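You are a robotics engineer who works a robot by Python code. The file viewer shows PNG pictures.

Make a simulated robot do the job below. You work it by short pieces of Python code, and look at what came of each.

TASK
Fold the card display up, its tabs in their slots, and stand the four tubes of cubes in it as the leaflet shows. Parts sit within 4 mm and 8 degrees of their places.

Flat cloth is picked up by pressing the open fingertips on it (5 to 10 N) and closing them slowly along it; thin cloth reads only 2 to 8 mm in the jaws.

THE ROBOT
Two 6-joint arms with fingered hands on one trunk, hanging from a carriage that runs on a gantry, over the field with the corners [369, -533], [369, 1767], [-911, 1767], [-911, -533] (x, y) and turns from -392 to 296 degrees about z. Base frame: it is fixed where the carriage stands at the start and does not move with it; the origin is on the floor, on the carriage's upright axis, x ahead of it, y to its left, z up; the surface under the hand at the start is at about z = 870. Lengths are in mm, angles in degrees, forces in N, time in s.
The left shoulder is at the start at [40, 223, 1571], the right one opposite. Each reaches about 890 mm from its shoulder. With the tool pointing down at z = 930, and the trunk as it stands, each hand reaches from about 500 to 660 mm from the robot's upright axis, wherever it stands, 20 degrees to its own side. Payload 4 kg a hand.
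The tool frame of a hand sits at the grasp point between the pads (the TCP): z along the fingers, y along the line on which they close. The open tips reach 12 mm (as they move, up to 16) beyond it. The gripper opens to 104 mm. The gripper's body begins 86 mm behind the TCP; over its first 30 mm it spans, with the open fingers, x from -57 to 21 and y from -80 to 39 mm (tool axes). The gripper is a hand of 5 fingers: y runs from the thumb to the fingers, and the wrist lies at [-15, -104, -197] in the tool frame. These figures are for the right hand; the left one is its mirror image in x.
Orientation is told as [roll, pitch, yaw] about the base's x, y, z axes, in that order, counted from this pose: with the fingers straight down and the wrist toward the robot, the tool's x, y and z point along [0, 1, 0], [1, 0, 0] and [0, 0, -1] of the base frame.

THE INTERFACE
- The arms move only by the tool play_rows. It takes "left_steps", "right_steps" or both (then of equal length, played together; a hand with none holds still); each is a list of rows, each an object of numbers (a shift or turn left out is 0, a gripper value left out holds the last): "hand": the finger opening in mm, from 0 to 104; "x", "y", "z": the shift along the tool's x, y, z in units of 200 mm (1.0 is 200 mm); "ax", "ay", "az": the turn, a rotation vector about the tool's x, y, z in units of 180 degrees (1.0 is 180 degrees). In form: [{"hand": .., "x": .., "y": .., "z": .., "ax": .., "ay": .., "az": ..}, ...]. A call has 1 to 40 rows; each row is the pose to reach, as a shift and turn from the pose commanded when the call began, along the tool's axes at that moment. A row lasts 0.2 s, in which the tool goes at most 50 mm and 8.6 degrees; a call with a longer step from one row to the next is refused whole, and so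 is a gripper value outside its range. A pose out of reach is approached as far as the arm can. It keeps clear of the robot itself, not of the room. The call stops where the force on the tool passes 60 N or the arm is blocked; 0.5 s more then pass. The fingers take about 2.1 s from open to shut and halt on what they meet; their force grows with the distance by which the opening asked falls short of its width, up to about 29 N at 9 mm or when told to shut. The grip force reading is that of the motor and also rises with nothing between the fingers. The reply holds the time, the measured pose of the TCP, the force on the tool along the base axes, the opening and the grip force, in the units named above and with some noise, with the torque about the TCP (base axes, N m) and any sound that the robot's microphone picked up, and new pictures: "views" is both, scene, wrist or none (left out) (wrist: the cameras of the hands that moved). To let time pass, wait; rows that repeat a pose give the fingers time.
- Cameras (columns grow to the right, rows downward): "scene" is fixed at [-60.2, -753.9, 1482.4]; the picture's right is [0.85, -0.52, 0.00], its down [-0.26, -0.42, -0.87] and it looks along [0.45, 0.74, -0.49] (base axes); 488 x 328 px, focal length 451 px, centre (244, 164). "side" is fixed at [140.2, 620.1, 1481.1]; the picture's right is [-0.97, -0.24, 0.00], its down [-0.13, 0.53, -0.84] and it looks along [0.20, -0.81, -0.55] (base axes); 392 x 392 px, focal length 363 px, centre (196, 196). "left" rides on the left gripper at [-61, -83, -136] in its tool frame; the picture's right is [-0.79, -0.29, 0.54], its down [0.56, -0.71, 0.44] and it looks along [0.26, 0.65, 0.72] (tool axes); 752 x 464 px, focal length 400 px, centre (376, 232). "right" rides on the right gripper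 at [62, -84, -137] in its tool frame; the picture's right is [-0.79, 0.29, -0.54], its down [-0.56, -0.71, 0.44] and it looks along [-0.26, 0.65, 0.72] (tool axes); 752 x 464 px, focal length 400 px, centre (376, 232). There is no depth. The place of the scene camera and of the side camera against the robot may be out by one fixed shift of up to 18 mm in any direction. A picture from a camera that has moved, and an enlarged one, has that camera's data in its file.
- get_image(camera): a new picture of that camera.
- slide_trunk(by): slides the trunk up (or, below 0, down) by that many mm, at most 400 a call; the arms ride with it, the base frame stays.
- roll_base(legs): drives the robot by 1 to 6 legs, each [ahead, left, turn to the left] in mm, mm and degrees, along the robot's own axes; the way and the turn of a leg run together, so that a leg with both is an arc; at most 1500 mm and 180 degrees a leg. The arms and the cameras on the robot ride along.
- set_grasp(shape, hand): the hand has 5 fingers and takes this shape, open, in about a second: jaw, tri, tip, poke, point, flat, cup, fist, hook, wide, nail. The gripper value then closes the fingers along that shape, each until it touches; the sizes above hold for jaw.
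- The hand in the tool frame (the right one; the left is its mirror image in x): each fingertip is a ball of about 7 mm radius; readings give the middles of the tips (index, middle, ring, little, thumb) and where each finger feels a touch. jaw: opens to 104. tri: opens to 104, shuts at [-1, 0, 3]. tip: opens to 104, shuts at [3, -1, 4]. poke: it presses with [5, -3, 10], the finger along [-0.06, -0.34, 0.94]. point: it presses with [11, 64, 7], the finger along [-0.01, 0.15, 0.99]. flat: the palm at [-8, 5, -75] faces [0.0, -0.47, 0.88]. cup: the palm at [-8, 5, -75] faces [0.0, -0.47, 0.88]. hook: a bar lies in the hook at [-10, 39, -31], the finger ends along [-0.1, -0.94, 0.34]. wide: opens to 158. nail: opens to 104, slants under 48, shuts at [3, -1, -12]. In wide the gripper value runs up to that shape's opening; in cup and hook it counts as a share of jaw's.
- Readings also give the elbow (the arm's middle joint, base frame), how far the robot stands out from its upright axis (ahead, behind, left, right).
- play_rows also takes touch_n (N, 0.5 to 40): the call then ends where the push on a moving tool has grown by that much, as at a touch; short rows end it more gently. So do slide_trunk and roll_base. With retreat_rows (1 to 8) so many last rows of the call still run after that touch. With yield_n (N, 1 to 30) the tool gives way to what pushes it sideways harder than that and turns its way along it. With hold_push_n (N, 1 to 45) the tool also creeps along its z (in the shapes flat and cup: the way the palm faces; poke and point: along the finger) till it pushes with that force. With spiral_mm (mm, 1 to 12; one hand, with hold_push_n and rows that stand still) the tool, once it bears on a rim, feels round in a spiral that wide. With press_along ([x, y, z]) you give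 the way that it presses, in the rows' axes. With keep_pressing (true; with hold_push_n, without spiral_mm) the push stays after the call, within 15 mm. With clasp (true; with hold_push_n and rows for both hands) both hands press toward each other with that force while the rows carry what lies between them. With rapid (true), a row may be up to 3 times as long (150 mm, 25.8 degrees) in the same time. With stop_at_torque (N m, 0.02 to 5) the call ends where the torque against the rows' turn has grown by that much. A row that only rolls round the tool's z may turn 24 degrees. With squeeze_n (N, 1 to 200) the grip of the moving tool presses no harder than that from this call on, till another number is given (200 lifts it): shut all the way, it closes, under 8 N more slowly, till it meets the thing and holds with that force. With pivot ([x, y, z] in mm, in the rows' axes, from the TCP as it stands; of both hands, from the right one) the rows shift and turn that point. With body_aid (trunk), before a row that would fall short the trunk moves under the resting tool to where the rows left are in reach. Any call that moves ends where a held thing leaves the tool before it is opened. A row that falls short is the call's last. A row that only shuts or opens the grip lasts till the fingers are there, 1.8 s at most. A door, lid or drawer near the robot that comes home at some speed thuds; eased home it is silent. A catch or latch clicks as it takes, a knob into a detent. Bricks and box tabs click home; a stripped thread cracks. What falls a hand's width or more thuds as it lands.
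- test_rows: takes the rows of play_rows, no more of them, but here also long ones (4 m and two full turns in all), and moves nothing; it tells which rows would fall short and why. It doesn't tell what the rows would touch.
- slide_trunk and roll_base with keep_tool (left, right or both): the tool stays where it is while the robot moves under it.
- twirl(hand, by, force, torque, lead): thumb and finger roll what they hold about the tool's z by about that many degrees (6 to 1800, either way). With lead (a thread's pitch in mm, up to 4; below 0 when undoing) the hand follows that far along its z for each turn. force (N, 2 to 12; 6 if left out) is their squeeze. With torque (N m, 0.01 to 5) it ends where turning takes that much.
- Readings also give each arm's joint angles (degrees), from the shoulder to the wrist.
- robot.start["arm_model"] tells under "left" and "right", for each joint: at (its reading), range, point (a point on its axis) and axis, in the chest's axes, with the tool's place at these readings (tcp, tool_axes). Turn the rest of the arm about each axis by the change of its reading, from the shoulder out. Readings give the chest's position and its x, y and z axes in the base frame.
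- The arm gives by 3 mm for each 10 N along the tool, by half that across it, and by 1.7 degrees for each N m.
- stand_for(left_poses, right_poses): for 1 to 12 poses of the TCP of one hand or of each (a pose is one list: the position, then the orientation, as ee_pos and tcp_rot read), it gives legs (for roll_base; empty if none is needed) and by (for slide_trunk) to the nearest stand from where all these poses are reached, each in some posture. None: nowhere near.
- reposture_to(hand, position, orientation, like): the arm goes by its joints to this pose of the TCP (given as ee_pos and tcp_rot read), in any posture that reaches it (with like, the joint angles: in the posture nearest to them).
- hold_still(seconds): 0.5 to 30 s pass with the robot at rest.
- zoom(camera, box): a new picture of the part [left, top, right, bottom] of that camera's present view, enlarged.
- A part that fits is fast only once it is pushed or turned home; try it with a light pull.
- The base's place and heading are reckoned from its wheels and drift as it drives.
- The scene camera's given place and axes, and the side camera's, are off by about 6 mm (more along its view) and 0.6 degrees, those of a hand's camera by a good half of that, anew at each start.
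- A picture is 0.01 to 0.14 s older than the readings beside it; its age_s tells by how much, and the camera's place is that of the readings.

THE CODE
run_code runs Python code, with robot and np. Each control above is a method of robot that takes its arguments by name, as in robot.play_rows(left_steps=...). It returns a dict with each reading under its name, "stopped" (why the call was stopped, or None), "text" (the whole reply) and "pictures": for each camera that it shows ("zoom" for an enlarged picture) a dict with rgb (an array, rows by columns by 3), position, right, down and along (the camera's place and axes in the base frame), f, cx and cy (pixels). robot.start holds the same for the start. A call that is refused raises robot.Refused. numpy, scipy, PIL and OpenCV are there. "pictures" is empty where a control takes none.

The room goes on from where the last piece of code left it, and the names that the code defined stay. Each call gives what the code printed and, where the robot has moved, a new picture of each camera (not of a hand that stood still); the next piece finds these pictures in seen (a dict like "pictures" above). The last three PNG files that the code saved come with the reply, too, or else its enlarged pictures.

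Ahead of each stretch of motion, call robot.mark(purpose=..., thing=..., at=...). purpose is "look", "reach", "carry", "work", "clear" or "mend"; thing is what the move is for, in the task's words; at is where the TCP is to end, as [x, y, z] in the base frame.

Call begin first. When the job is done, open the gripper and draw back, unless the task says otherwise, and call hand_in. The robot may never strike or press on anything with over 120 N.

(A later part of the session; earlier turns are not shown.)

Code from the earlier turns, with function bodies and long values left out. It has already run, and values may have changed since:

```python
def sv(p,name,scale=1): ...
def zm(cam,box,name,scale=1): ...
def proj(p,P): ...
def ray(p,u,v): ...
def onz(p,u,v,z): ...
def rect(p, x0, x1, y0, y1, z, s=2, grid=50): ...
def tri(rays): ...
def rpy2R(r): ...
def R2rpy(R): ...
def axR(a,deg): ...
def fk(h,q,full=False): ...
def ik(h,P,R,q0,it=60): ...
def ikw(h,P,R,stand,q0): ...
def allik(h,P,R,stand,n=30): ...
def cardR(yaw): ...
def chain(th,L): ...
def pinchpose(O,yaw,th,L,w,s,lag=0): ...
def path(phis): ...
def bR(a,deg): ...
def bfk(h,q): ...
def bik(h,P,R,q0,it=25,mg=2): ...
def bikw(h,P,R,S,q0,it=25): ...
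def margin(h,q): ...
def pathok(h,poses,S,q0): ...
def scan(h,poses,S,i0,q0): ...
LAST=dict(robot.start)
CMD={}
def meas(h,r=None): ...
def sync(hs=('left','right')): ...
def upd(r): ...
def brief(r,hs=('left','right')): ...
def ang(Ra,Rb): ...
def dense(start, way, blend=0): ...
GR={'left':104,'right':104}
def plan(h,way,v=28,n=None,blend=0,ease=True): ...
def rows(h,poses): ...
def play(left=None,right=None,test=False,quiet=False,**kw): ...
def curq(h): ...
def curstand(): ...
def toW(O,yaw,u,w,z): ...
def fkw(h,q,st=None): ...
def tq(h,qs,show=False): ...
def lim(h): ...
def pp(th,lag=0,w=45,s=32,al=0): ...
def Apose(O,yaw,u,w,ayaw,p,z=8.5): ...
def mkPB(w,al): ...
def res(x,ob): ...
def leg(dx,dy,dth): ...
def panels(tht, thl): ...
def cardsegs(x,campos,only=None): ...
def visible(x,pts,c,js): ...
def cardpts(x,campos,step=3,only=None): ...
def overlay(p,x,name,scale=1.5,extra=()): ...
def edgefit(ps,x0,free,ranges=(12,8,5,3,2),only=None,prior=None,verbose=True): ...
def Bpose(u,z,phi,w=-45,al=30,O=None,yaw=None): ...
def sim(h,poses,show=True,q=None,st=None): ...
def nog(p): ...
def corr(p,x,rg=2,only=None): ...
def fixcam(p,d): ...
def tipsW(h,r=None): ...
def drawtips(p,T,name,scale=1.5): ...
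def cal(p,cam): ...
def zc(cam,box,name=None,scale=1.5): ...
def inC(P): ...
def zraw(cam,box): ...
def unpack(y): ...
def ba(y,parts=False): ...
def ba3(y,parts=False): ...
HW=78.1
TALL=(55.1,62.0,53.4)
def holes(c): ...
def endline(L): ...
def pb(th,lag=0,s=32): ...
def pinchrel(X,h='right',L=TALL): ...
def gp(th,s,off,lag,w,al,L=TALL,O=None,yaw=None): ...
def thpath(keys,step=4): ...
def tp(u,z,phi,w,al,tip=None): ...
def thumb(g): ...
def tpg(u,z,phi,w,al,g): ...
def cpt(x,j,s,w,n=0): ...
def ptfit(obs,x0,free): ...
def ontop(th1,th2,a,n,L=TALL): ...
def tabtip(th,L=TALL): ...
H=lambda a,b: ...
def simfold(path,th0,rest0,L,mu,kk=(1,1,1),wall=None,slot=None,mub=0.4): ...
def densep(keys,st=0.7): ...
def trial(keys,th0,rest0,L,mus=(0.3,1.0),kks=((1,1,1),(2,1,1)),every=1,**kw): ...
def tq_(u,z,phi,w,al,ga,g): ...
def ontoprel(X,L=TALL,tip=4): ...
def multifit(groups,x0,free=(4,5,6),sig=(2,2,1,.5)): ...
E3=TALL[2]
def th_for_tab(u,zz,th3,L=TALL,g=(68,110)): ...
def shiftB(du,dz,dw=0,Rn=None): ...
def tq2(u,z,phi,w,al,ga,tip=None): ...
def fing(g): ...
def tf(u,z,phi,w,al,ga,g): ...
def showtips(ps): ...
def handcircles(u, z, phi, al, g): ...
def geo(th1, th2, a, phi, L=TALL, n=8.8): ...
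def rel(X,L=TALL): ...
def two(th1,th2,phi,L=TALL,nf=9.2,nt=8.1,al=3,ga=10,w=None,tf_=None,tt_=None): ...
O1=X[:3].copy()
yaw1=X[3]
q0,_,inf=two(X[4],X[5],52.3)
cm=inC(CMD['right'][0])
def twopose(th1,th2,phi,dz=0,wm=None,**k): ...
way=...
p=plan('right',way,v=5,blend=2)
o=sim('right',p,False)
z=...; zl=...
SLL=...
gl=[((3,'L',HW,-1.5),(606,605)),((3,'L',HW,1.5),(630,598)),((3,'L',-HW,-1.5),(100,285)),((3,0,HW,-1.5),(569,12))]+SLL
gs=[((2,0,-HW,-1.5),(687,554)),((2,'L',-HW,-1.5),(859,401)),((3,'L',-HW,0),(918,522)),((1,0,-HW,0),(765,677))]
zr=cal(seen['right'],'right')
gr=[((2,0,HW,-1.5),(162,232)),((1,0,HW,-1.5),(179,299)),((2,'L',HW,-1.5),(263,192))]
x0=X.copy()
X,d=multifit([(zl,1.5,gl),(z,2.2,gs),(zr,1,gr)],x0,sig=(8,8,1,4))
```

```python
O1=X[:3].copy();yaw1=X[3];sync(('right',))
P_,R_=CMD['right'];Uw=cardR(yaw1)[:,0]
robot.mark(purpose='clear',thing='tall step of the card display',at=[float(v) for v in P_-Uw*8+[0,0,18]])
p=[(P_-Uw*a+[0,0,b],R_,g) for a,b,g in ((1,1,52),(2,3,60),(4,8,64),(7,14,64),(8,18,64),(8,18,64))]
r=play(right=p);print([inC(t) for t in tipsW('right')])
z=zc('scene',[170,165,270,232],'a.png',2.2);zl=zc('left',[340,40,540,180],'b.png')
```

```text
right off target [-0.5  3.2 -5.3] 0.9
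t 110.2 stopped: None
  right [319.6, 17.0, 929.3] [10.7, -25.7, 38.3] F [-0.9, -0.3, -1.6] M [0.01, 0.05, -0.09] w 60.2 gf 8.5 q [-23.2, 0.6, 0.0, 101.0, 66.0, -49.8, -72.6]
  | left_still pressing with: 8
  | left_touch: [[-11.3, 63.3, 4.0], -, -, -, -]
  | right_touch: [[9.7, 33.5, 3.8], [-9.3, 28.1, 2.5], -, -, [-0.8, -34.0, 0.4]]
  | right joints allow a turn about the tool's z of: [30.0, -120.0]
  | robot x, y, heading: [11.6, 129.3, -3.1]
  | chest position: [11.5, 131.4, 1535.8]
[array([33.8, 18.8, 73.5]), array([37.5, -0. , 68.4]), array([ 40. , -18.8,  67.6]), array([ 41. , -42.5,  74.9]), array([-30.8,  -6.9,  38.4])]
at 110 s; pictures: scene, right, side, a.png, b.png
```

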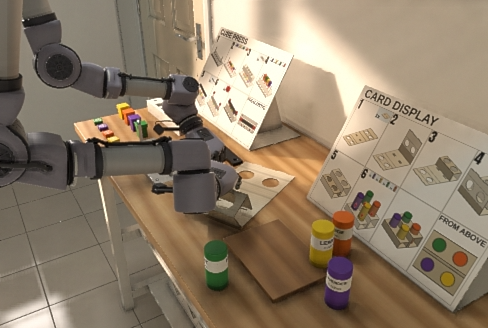

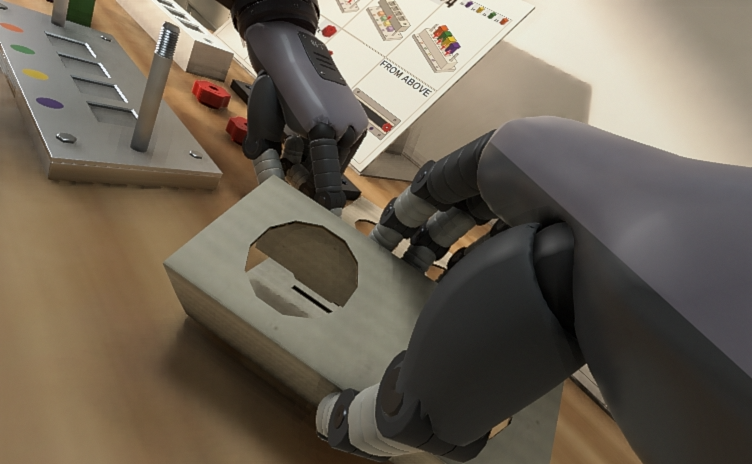

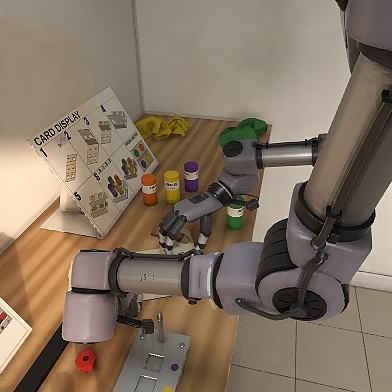

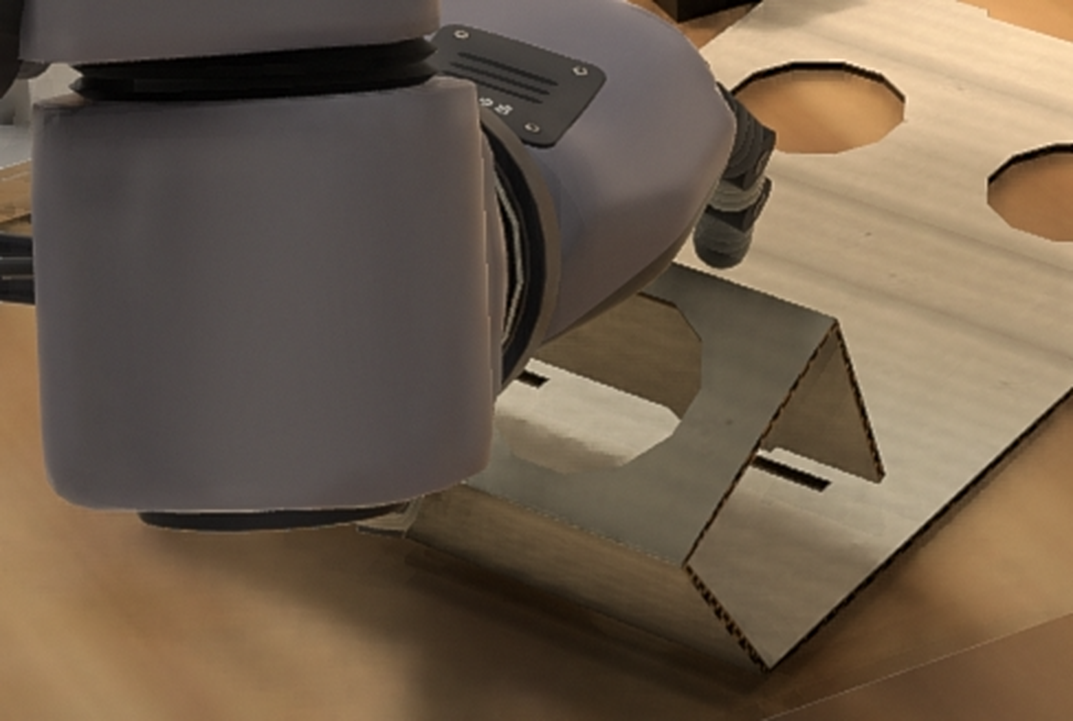

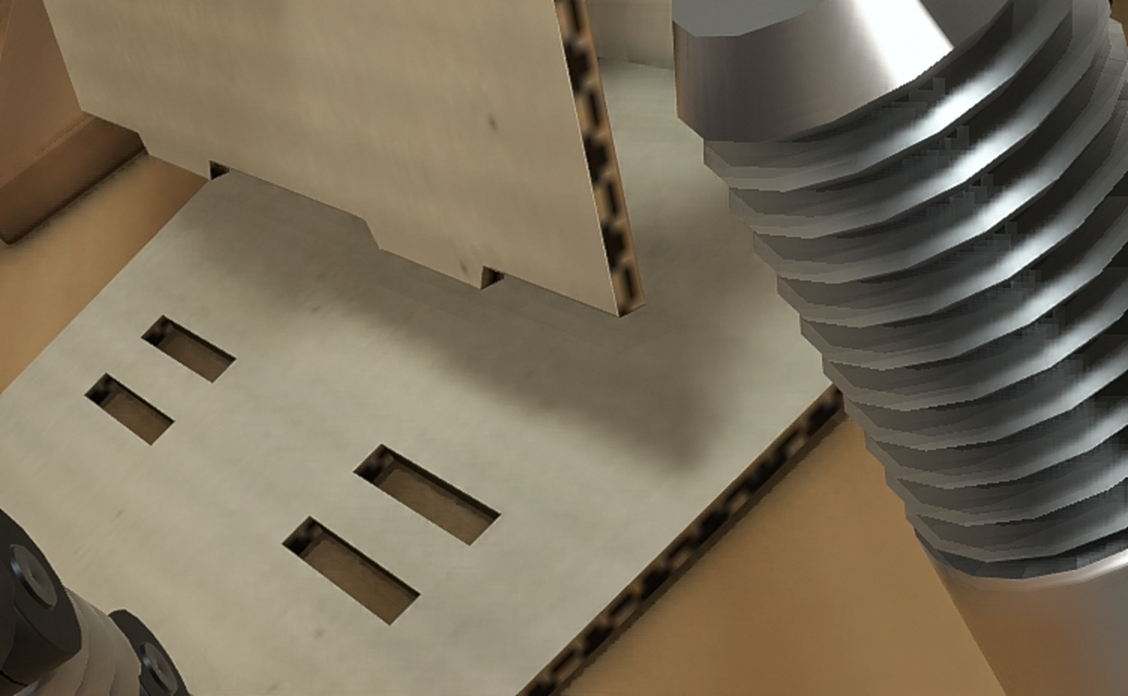

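```python
SLL=[((0,76.9,23.2,1.5),(282,544)),((0,72.2,23.2,1.5),(310,515)),((0,72.2,53.2,1.5),(421,594)),((0,76.9,53.2,1.5),(390,625)),((0,64.8,53.2,1.5),(469,546)),((0,60.1,53.2,1.5),(501,515)),((0,76.9,-53.2,1.5),(84,395)),((0,72.2,-23.2,1.5),(174,421)),((0,64.8,23.2,1.5),(353,472)),((0,60.1,-53.2,1.5),(163,315))]
gl=[((3,'L',HW,-1.5),(619,317)),((3,'L',HW,1.5),(646,304)),((3,'L',-HW,-1.5),(81,111)),((3,E3+3,50.5,-1.5),(481,289)),((3,E3+3,26,-1.5),(380,249)),((3,E3+3,-26,-1.5),(211,179)),((3,E3+3,-50.5,-1.5),(148,153))]+SLL
gs=[((2,0,-HW,-1.5),(684,566)),((2,'L',-HW,-1.5),(836,319)),((3,'L',-HW,0),(882,477)),((1,0,-HW,0),(768,668)),((0,60.1,-53.2,1.5),(821,491)),((0,64.8,-53.2,1.5),(831,483))]
zr=cal(seen['right'],'right');gr=[((2,0,HW,-1.5),(164,264)),((1,0,HW,-1.5),(187,314)),((2,'L',HW,-1.5),(272,174))]
x0=X.copy();x0[4:7]=[55,105,90]
X,d=multifit([(zl,1.5,gl),(z,2.2,gs),(zr,1,gr)],x0,sig=(8,8,3,4));X[:4]+=d[1:].mean(0)*[1,1,0,1];O1=X[:3].copy();yaw1=X[3];rel(X);print(X,chain(X[4:7],TALL))
print(LAST['right_fingertips'],LAST['right_touch']);P_,R_=meas('right');print([inC(P_+R_@np.array(t)) for t in LAST['right_touch'] if t],inC(tipsW('left')[0]))
xx=X.copy();overlay(zr,xx,'a.png');c=zc('side',[140,195,230,285],'b.png',2.2);c=zc('left',[300,0,500,120],'c.png',1.2)
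```

```text
multifit [318.7, 14.8, 871.3, 25.4, 56.4, 97.3, 94.9, 0.0, 0.0, 0.0] offs [[-0.8, -7.3, -0.9, 0.5], [1.3, 2.8, -1.9, 0.9], [1.4, -1.4, 1.2, 0.5]] rms 0.74 max 2.7
fingers (a,n,w) [(68.7, -3.2, 18), (69.6, -9.3, -1), (71.3, -11.1, -19)] thumb (s,n) 50.0 5.7 tab [45.6 20.9]
[320.   15.5 871.3  26.1  56.4  97.3  94.9   0.    0.    0. ] (array([[  0. ,   0. ],
       [-30.5,  45.9],
       [ 25. ,  73.4],
       [ 44.5,  23.7]]), np.float64(248.59058545338394))
[[9.2, 38.3, 3.0], [-10.4, 35.6, 3.7], [-28.9, 33.6, 0.2], [-50.3, 32.9, -12.5], [-1.5, -38.8, 2.8]] [[9.7, 33.5, 3.8], [-9.3, 28.1, 2.5], None, None, [-0.8, -34.0, 0.4]]
[array([28.4, 18.1, 70.8]), array([28.6, -1.2, 66.4]), array([-29.3,  -5.7,  42.8])] [101.   48.5   7.5]
at 110 s; pictures: a.png, b.png, c.png
```

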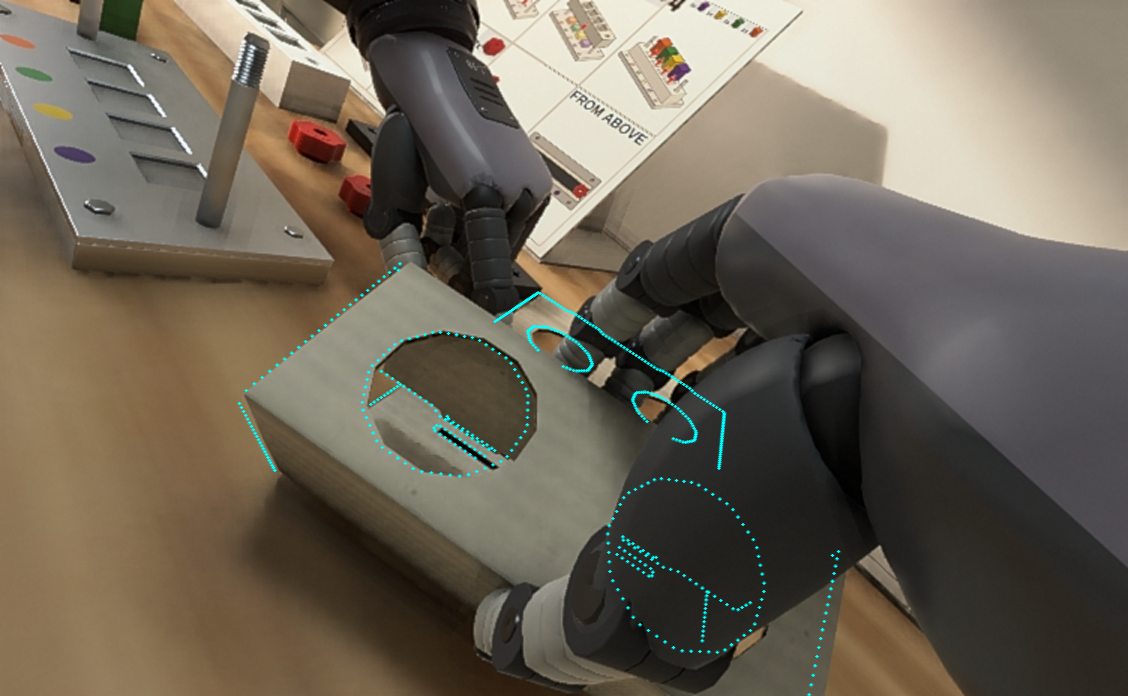

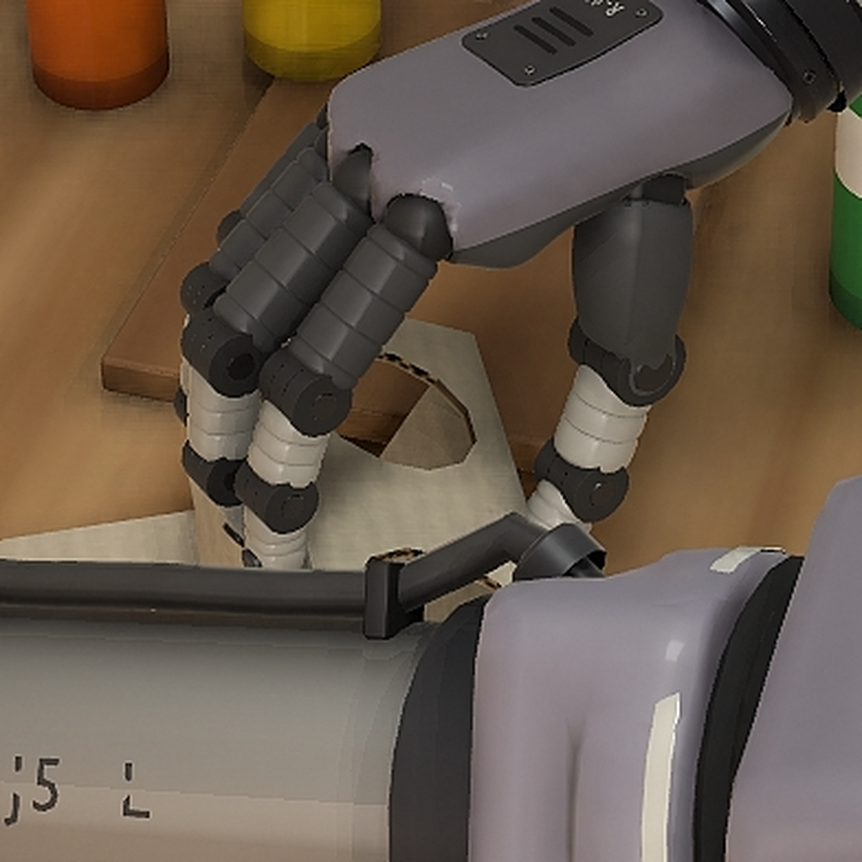

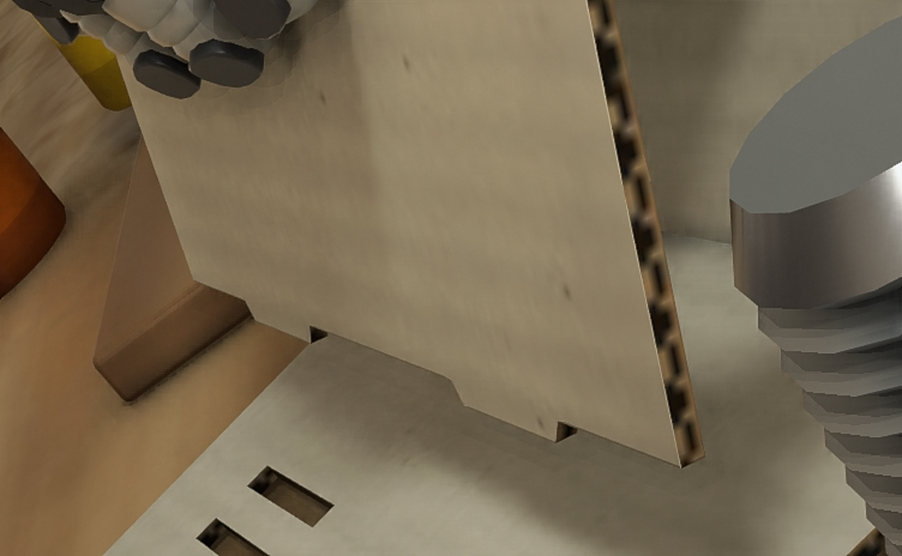

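```python
sync(('right',))
def topframe(th1,th2,L=TALL):
    pts,_=chain((th1,th2,0),L);Rc=cardR(yaw1);return toW(O1,yaw1,pts[1][0],0,pts[1][1]),Rc@axR([0,1,0],th1+th2)
def mkrigid(L=TALL):
    o,Rt=topframe(X[4],X[5],L);P_,R_=CMD['right'];pl=Rt.T@(P_-o);Rl=Rt.T@R_
    def f(th1,th2,dz=0):
        o,Rt=topframe(th1,th2,L);return o+Rt@pl+[0,0,dz],Rt@Rl,None
    return f
rg=mkrigid();t1=th_for_tab(62,7,94.9,g=(88,85));print(t1)
ths=thpath([(X[4],X[5],0),(75,90,0),(t1[0],t1[1],0)],3)
p=[rg(t[0],t[1]) for t in ths];print([tabtip((t[0],t[1],95)).round(0).tolist() for t in ths])
o=sim('right',p,False);print(len(p),o[:,6].max(),o[:,7].max(),o[:,1].min())
robot.mark(purpose='mend',thing='tall step of the card display',at=[float(v) for v in p[-1][0]])
r=play(right=p+[p[-1]]*2);print([inC(t) for t in tipsW('right')])
z=zc('scene',[180,165,280,232],'a.png',2.2);zl=zc('left',[340,40,540,180],'b.png')
```

```text
[87.7 84.6]
[[47.0, 20.0], [48.0, 19.0], [50.0, 18.0], [51.0, 17.0], [53.0, 16.0], [54.0, 15.0], [55.0, 14.0], [57.0, 13.0], [58.0, 11.0], [59.0, 10.0], [61.0, 8.0], [62.0, 7.0]]
12 0.1524229243914232 3.365721163645347 -9.656096135360167
right off target [ 1.4 -0.3  1.5] 0.5
t 113.7 stopped: None
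  right [348.5, 30.1, 929.5] [14.8, -7.9, 37.1] F [-1.1, -0.7, -0.9] M [0.06, -0.05, -0.01] w 63.4 gf 0.6 q [-14.4, -9.6, 0.0, 99.7, 34.4, -63.8, -50.4]
  | left_mean force: [1.35, 0.18, 8.05]
  | left_still pressing with: 8
  | left_touch: [[-12.2, 62.7, 4.7], -, -, -, -]
  | right_mean force: [-1.82, -0.27, -1.45]
  | right_touch: [[9.6, 31.2, 6.6], [-9.0, 27.9, 5.2], [-28.0, 24.8, 2.6], -, [-1.0, -39.2, 3.0]]
  | right joints allow a turn about the tool's z of: [0.0, -100.0]
  | robot x, y, heading: [11.6, 129.3, -3.1]
  | chest position: [11.5, 131.3, 1535.8]
[array([66.3, 17.7, 61.5]), array([69.2, -1.5, 56.9]), array([ 68.6, -20.5,  54.8]), array([ 72.1, -44.1,  61.3]), array([-11.1,  -7.3,  48.9])]
at 114 s; pictures: scene, right, side, a.png, b.png
```

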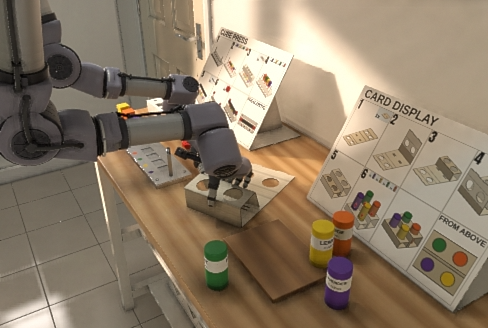

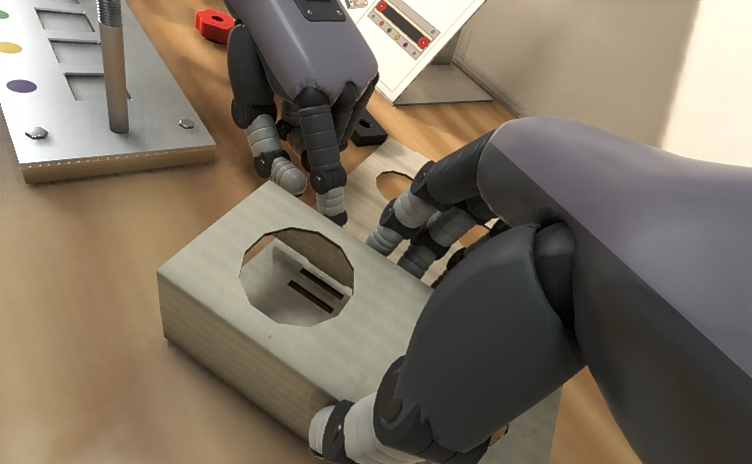

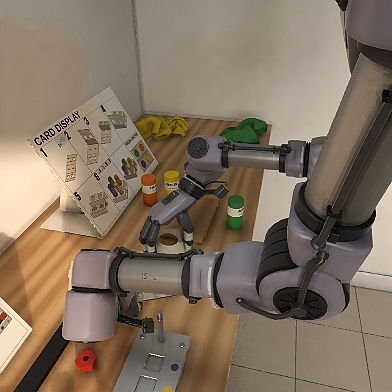

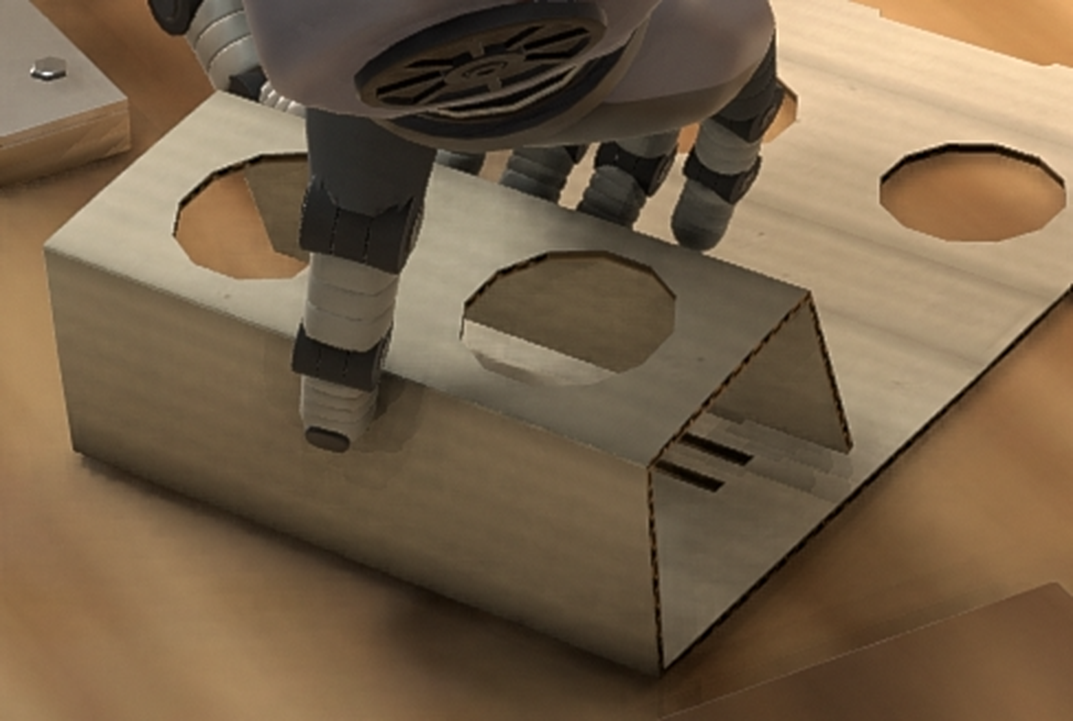

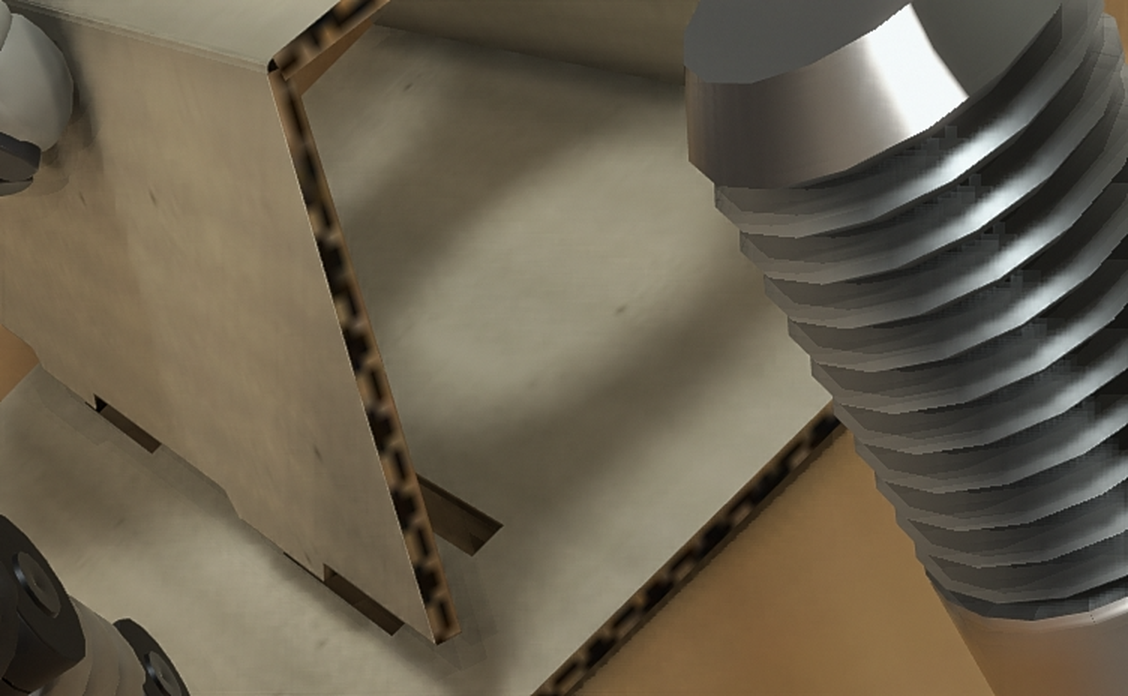

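```python
SLL=[((0,76.9,53.2,1.5),(393,636)),((0,64.8,53.2,1.5),(473,556)),((0,60.1,53.2,1.5),(504,525)),((0,76.9,23.2,1.5),(283,553)),((0,76.9,-23.2,1.5),(152,453))]
gl=[((3,'L',HW,-1.5),(437,644)),((3,'L',HW,1.5),(459,633)),((3,0,HW,-1.5),(267,72)),((3,E3+3,50.5,-1.5),(324,583)),((3,E3+3,26,-1.5),(238,518)),((3,E3+3,-26,-1.5),(96,412))]+SLL
gs=[((2,0,-HW,-1.5),(648,465)),((2,'L',-HW,-1.5),(809,289)),((3,'L',-HW,0),(850,447)),((1,0,-HW,0),(663,673)),((0,60.1,-53.2,1.5),(714,492)),((0,64.8,-53.2,1.5),(725,484)),((0,76.9,-53.2,1.5),(754,457)),((2,0,HW,-1.5),(45,248)),((1,0,HW,-1.5),(74,449)),((2,'L',HW,-1.5),(219,90))]
zr=cal(seen['right'],'right');gr=[((2,0,HW,-1.5),(157,271)),((1,0,HW,-1.5),(164,336)),((2,'L',HW,-1.5),(270,180))]
x0=X.copy();x0[4:7]=[88,85,80]
X,d=multifit([(zl,1.5,gl),(z,2.2,gs),(zr,1,gr)],x0,sig=(8,8,3,4));X[:4]+=d[1:].mean(0)*[1,1,0,1];O1=X[:3].copy();yaw1=X[3];rel(X);print(X,chain(X[4:7],TALL))
print(LAST['right_fingertips'],LAST['right_touch']);P_,R_=meas('right');print([inC(P_+R_@np.array(t)) for t in LAST['right_touch'] if t],[inC(t) for t in tipsW('left')[[0,4]]])
```

```text
multifit [320.0, 15.5, 871.3, 26.1, 86.2, 86.1, 77.6, 0.0, 0.0, 0.0] offs [[-3.0, -5.3, 0.0, -0.3], [-0.1, 2.1, -2.2, -0.3], [-2.2, -1.7, 0.5, -1.5]] rms 1.09 max 2.9
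fingers (a,n,w) [(70.9, -3.1, 18), (73.4, -8.0, -1), (72.8, -10.0, -20)] thumb (s,n) 49.5 6.8 tab [77.1 10.3]
[318.8  15.7 871.3  25.2  86.2  86.1  77.6   0.    0.    0. ] (array([[ 0. ,  0. ],
       [-3.7, 55. ],
       [57.8, 63.3],
       [76.1, 13.1]]), np.float64(249.91285055448833))
[[9.4, 37.0, 4.4], [-10.4, 35.6, 3.7], [-28.7, 31.1, 0.4], [-50.1, 30.9, -12.0], [-0.3, -44.7, 3.2]] [[9.6, 31.2, 6.6], [-9.0, 27.9, 5.2], [-28.0, 24.8, 2.6], None, [-1.0, -39.2, 3.0]]
[array([61.5, 17.6, 58.6]), array([62.5, -0.9, 54.8]), array([ 63.7, -20.1,  52. ]), array([-4.6, -7.7, 49.7])] [array([101.6,  49.7,   8.7]), array([103.8,  86.3,  29.3])]
at 114 s; pictures: none, as the robot has not moved
```

```python
P_,R_=CMD['right']
r=play(right=[(P_-R_[:,1]*1,R_,59),(P_-R_[:,1]*2,R_,55),(P_-R_[:,1]*2,R_,55),(P_-R_[:,1]*2,R_,55)],squeeze_n=10);print([inC(t) for t in tipsW('right')],r['right_fingertips'])
z=zc('scene',[180,165,280,232],'a.png',2.2);zl=zc('left',[340,40,540,180],'b.png')
```

```text
right off target [ 0.3 -0.1  0.6] 0.4
t 115.0 stopped: None
  right [345.8, 29.1, 928.3] [14.8, -7.8, 37.0] F [-1.8, -0.8, -1.7] M [0.07, 0.02, -0.07] w 60.1 gf 9.4 q [-14.7, -9.4, 0.0, 99.9, 34.6, -63.8, -50.4]
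  | left_mean force: [1.46, 0.93, 8.41]
  | left_still pressing with: 8
  | left_touch: [[-12.4, 62.5, 3.8], -, -, -, -]
  | right_mean force: [-1.58, -1.24, -1.63]
  | right_touch: [[10.0, 32.8, 4.4], [-9.3, 28.1, 3.9], [-27.4, 24.0, -0.4], -, [-0.6, -36.9, 3.3]]
  | right joints allow a turn about the tool's z of: [0.0, -100.0]
  | robot x, y, heading: [11.6, 129.3, -3.1]
  | chest position: [11.5, 131.2, 1535.8]
[array([63. , 17. , 60.5]), array([64. , -1.4, 54.6]), array([ 65. , -19.8,  54.2]), array([ 70.8, -43.5,  60. ]), array([-10.7,  -7.3,  48.4])] [[8.6, 35.7, 3.7], [-10.4, 32.1, 4.3], [-28.0, 29.3, -0.3], [-50.1, 30.9, -12.0], [-0.2, -42.3, 2.9]]
at 115 s; pictures: scene, right, side, a.png, b.png
```

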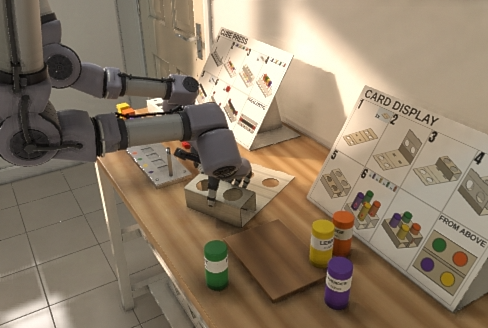

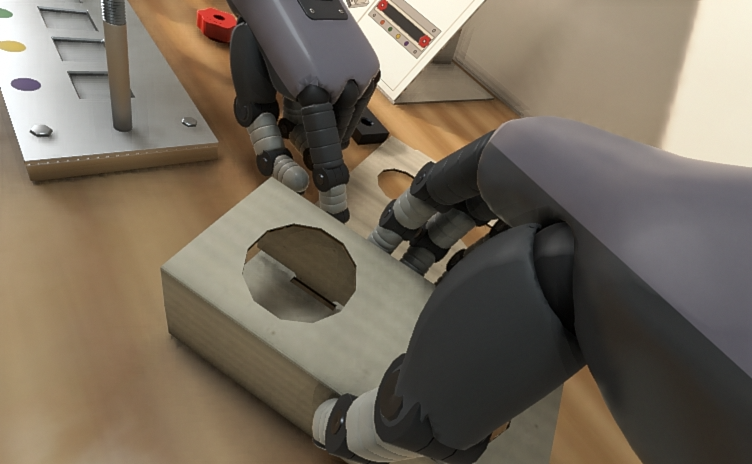

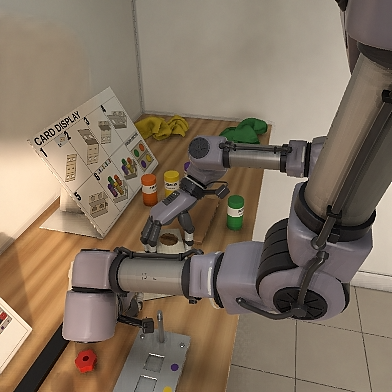

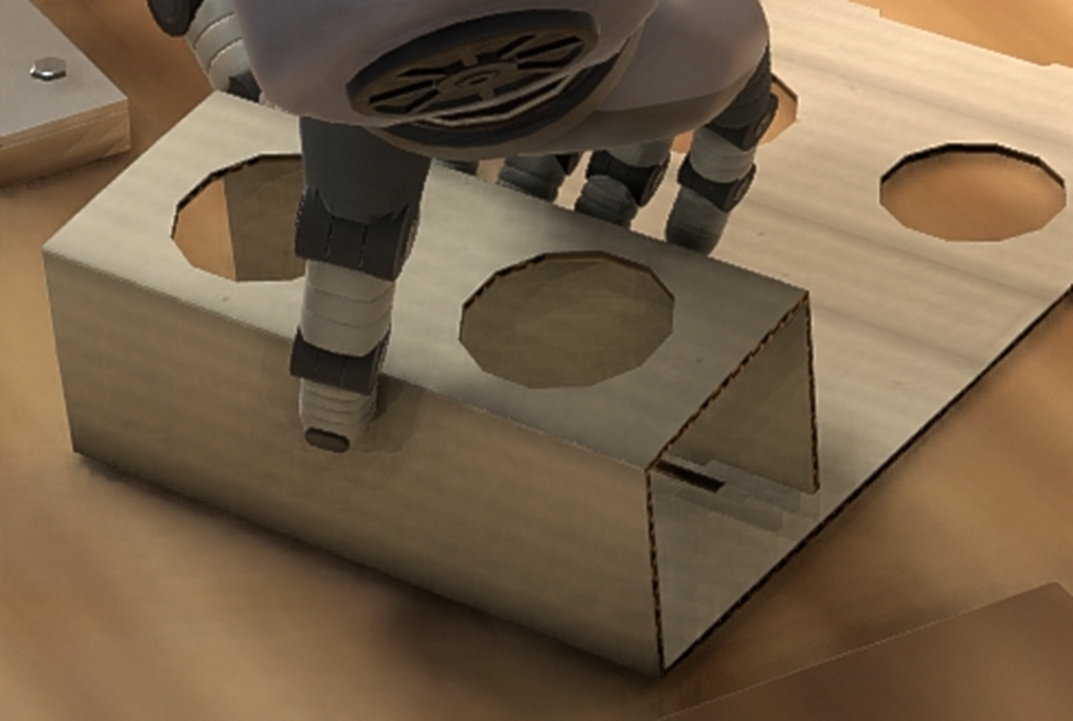

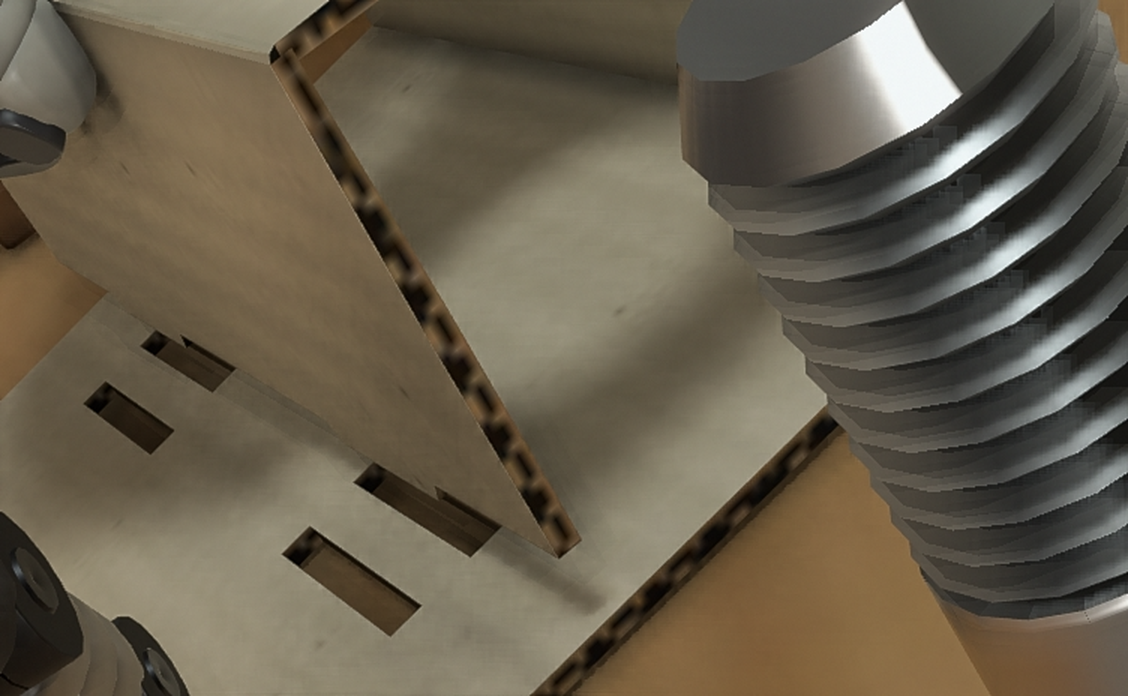

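```python
SLL=[((0,76.9,53.2,1.5),(391,636)),((0,72.2,53.2,1.5),(422,605)),((0,64.8,53.2,1.5),(472,557)),((0,60.1,53.2,1.5),(502,526)),((0,76.9,23.2,1.5),(282,554)),((0,76.9,-23.2,1.5),(151,454)),((0,76.9,-53.2,1.5),(83,404)),((0,64.8,23.2,1.5),(354,482))]
gl=[((3,'L',HW,-1.5),(560,558)),((3,'L',HW,1.5),(581,540)),((3,0,HW,-1.5),(272,64)),((3,E3,52.6,-1.5),(435,487)),((3,E3,-24,-1.5),(181,336))]+SLL
gs=[((2,0,-HW,-1.5),(646,467)),((2,'L',-HW,-1.5),(807,290)),((3,'L',-HW,0),(817,491)),((1,0,-HW,0),(663,673)),((0,60.1,-53.2,1.5),(714,492)),((0,64.8,-53.2,1.5),(725,484)),((2,0,HW,-1.5),(42,250)),((1,0,HW,-1.5),(74,449)),((2,'L',HW,-1.5),(217,91))]
zr=cal(seen['right'],'right');gr=[((2,0,HW,-1.5),(161,268)),((1,0,HW,-1.5),(168,332)),((2,'L',HW,-1.5),(274,177))]
x0=X.copy();x0[4:7]=[86,86,95]
X,d=multifit([(zl,1.5,gl),(z,2.2,gs),(zr,1,gr)],x0,sig=(8,8,3,4));X[:4]+=d[1:].mean(0)*[1,1,0,1];O1=X[:3].copy();yaw1=X[3];rel(X);print(X,chain(X[4:7],TALL))
for zz in (3,0,-1.3): print(th_for_tab(62.5,zz,X[6],g=(90,85)))
```

```text
multifit [318.8, 15.7, 871.3, 25.2, 85.1, 86.5, 93.0, 0.0, 0.0, 0.0] offs [[-1.6, -6.0, -0.6, 0.6], [1.0, 1.6, -2.0, 0.5], [-1.5, -3.5, 1.0, -0.9]] rms 1.08 max 2.8
fingers (a,n,w) [(68.4, -4.4, 18), (68.5, -10.4, 0), (69.5, -10.9, -19)] thumb (s,n) 49.1 5.8 tab [61.9  7.7]
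[318.6  14.8 871.3  25.   85.1  86.5  93.    0.    0.    0. ] (array([[ 0. ,  0. ],
       [-4.7, 54.9],
       [56.7, 63.9],
       [61.6, 10.7]]), np.float64(264.66426199513364))
[89.7 86.3]
[92.4 86.4]
[93.6 86.4]
at 115 s; pictures: none, as the robot has not moved
```

```python
rg=mkrigid()
def leanB(pose,da):
    P_,R_,g=pose;return P_,R_@axR([0,1,0],da),g
p=[leanB(rg(X[4]+(94.3-X[4])*t,86.5,-1.2*t),6*t) for t in (.12,.28,.45,.62,.78,.9,1)]
o=sim('right',p,False);print(len(p),o[:,6].max(),o[:,7].max(),o[:,1].min())
t=play(right=p,test=True)
if 'every row' in t['text']:
    robot.mark(purpose='work',thing='tabs of the tall step',at=[float(v) for v in p[-1][0]])
    r=play(right=p+[p[-1]]*2);print([inC(t) for t in tipsW('right')])
    z=zc('scene',[180,165,280,232],'a.png',2.2);zl=zc('left',[340,40,540,180],'b.png')
```

```text
7 0.19587346889139418 1.6543723798998258 -9.520263692123397
every row is in reach
right fingertips at the last pose, as now bent (base frame): [[376.0, 63.0, 922.0], [384.0, 47.0, 915.0], [392.0, 30.0, 912.0], [409.0, 12.0, 914.0], [319.0, 9.0, 921.0]]
right off target [0.7 0.3 2.2] 0.5
t 117.5 stopped: None
  right [354.0, 33.2, 923.2] [22.7, 1.1, 36.8] F [-0.5, -1.7, 1.6] M [0.14, -0.13, -0.07] w 61.3 gf 9.5 q [-7.5, -9.5, 0.0, 93.2, 30.9, -72.4, -40.8]
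  | left_mean force: [0.78, 0.99, 8.64]
  | left_still pressing with: 8
  | left_touch: [[-11.7, 62.6, 5.7], -, -, -, -]
  | right_mean force: [-1.06, -1.44, 1.82]
  | right_touch: [[9.8, 32.5, 3.8], [-8.9, 27.0, 3.2], [-26.7, 24.1, 0.7], -, [-1.7, -36.8, 3.0]]
  | right joints allow a turn about the tool's z of: [0.0, -140.0]
  | robot x, y, heading: [11.7, 129.3, -3.1]
  | chest position: [11.6, 131.2, 1535.8]
[array([72.9, 18.2, 51.1]), array([74.4,  0.3, 45.2]), array([ 74.7, -16.6,  39.9]), array([ 80.4, -41.7,  43. ]), array([-1.7, -6. , 50. ])]
at 117 s; pictures: scene, right, side, a.png, b.png
```

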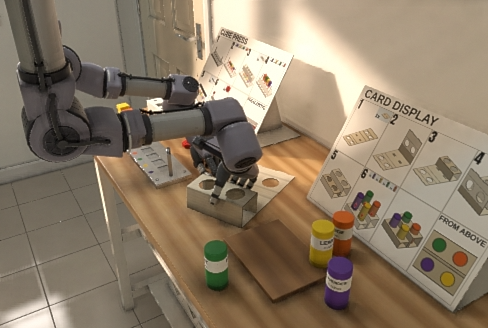

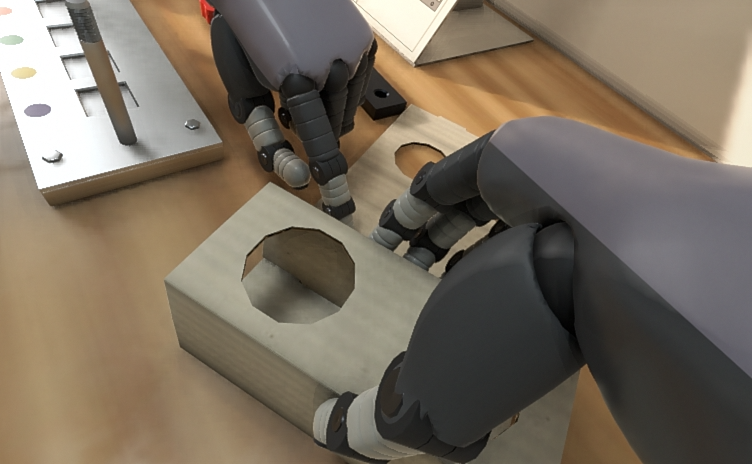

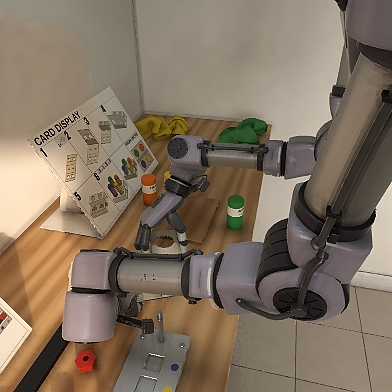

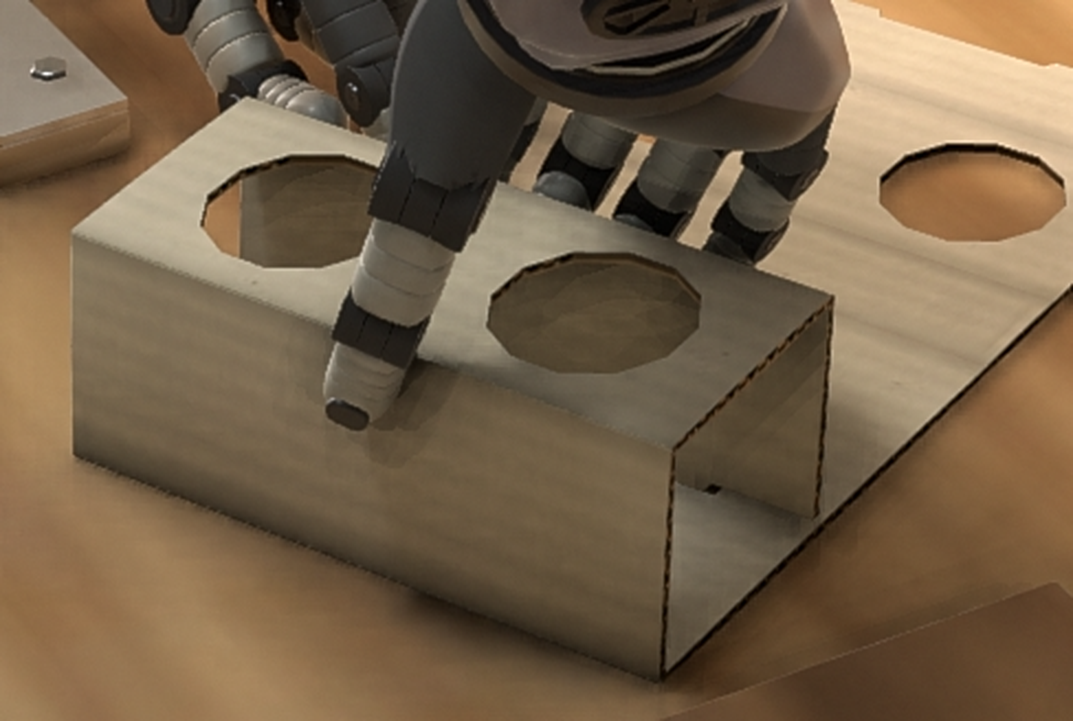

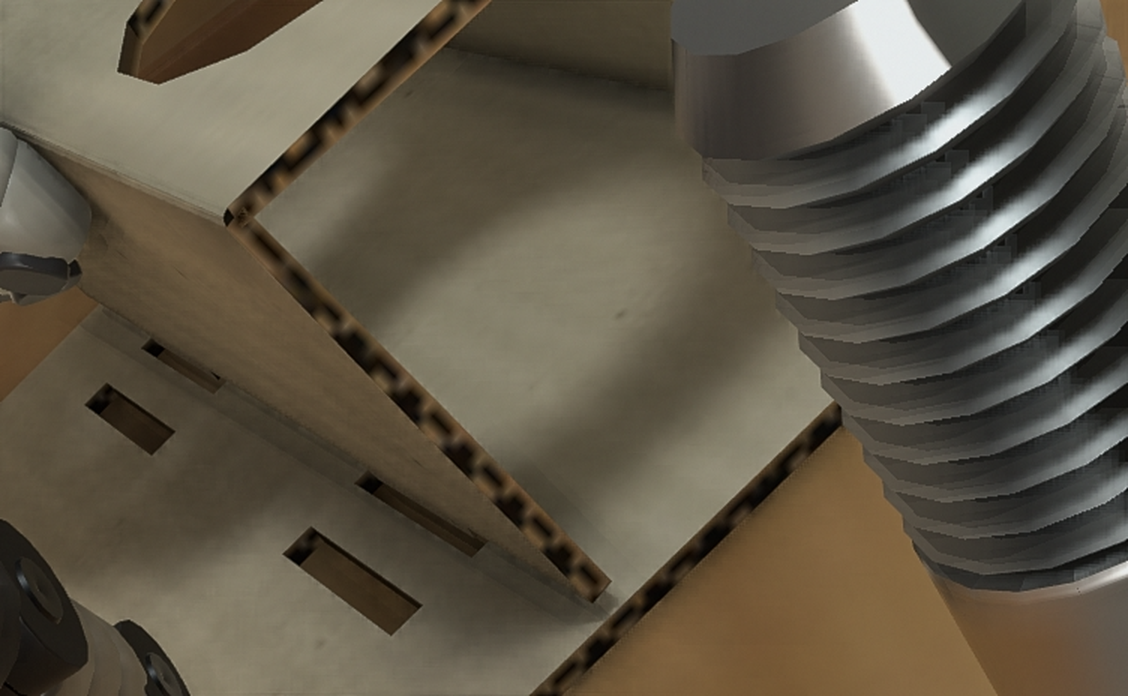

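```python
SLL=[((0,76.9,53.2,1.5),(392,636)),((0,72.2,53.2,1.5),(423,605)),((0,64.8,53.2,1.5),(473,557)),((0,76.9,23.2,1.5),(283,554)),((0,76.9,-23.2,1.5),(152,455)),((0,76.9,-53.2,1.5),(84,404)),((0,64.8,23.2,1.5),(355,483))]
gl=[((3,'L',HW,-1.5),(593,604)),((3,'L',HW,1.5),(612,582)),((3,0,HW,-1.5),(227,226)),((3,'L',-HW,-1.5),(82,289))]+SLL
gs=[((2,0,-HW,-1.5),(673,447)),((2,'L',-HW,-1.5),(833,295)),((3,'L',-HW,0),(817,515)),((1,0,-HW,0),(663,677)),((0,60.1,-53.2,1.5),(714,494)),((2,0,HW,-1.5),(72,232)),((1,0,HW,-1.5),(73,453)),((2,'L',HW,-1.5),(245,97))]
zr=cal(seen['right'],'right');gr=[((2,0,HW,-1.5),(164,279)),((1,0,HW,-1.5),(180,346)),((2,'L',HW,-1.5),(270,182))]
x0=X.copy();x0[4:7]=[93,86,95]
X,d=multifit([(zl,1.5,gl),(z,2.2,gs),(zr,1,gr)],x0,sig=(8,8,3,4));X[:4]+=d[1:].mean(0)*[1,1,0,1];O1=X[:3].copy();yaw1=X[3];rel(X);print(X,chain(X[4:7],TALL))
a=zc('right',[235,230,365,325],'a.png');b=zc('left',[400,110,470,170],'b.png')
```

```text
multifit [318.6, 14.8, 871.3, 25.0, 95.6, 81.7, 98.8, 0.0, 0.0, 0.0] offs [[-1.9, -2.6, 0.0, 0.8], [0.9, 1.8, -2.3, 0.9], [-1.4, -0.7, 0.7, -0.1]] rms 0.84 max 2.0
fingers (a,n,w) [(67.4, -6.9, 17), (68.5, -12.9, -1), (68.4, -18.2, -18)] thumb (s,n) 49.6 6.6 tab [61.3  1.7]
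[318.3  15.3 871.3  25.4  95.6  81.7  98.8   0.    0.    0. ] (array([[ 0. ,  0. ],
       [ 5.3, 54.8],
       [67.3, 57.8],
       [61.6,  4.7]]), np.float64(276.05745998770783))
at 117 s; pictures: a.png, b.png
```

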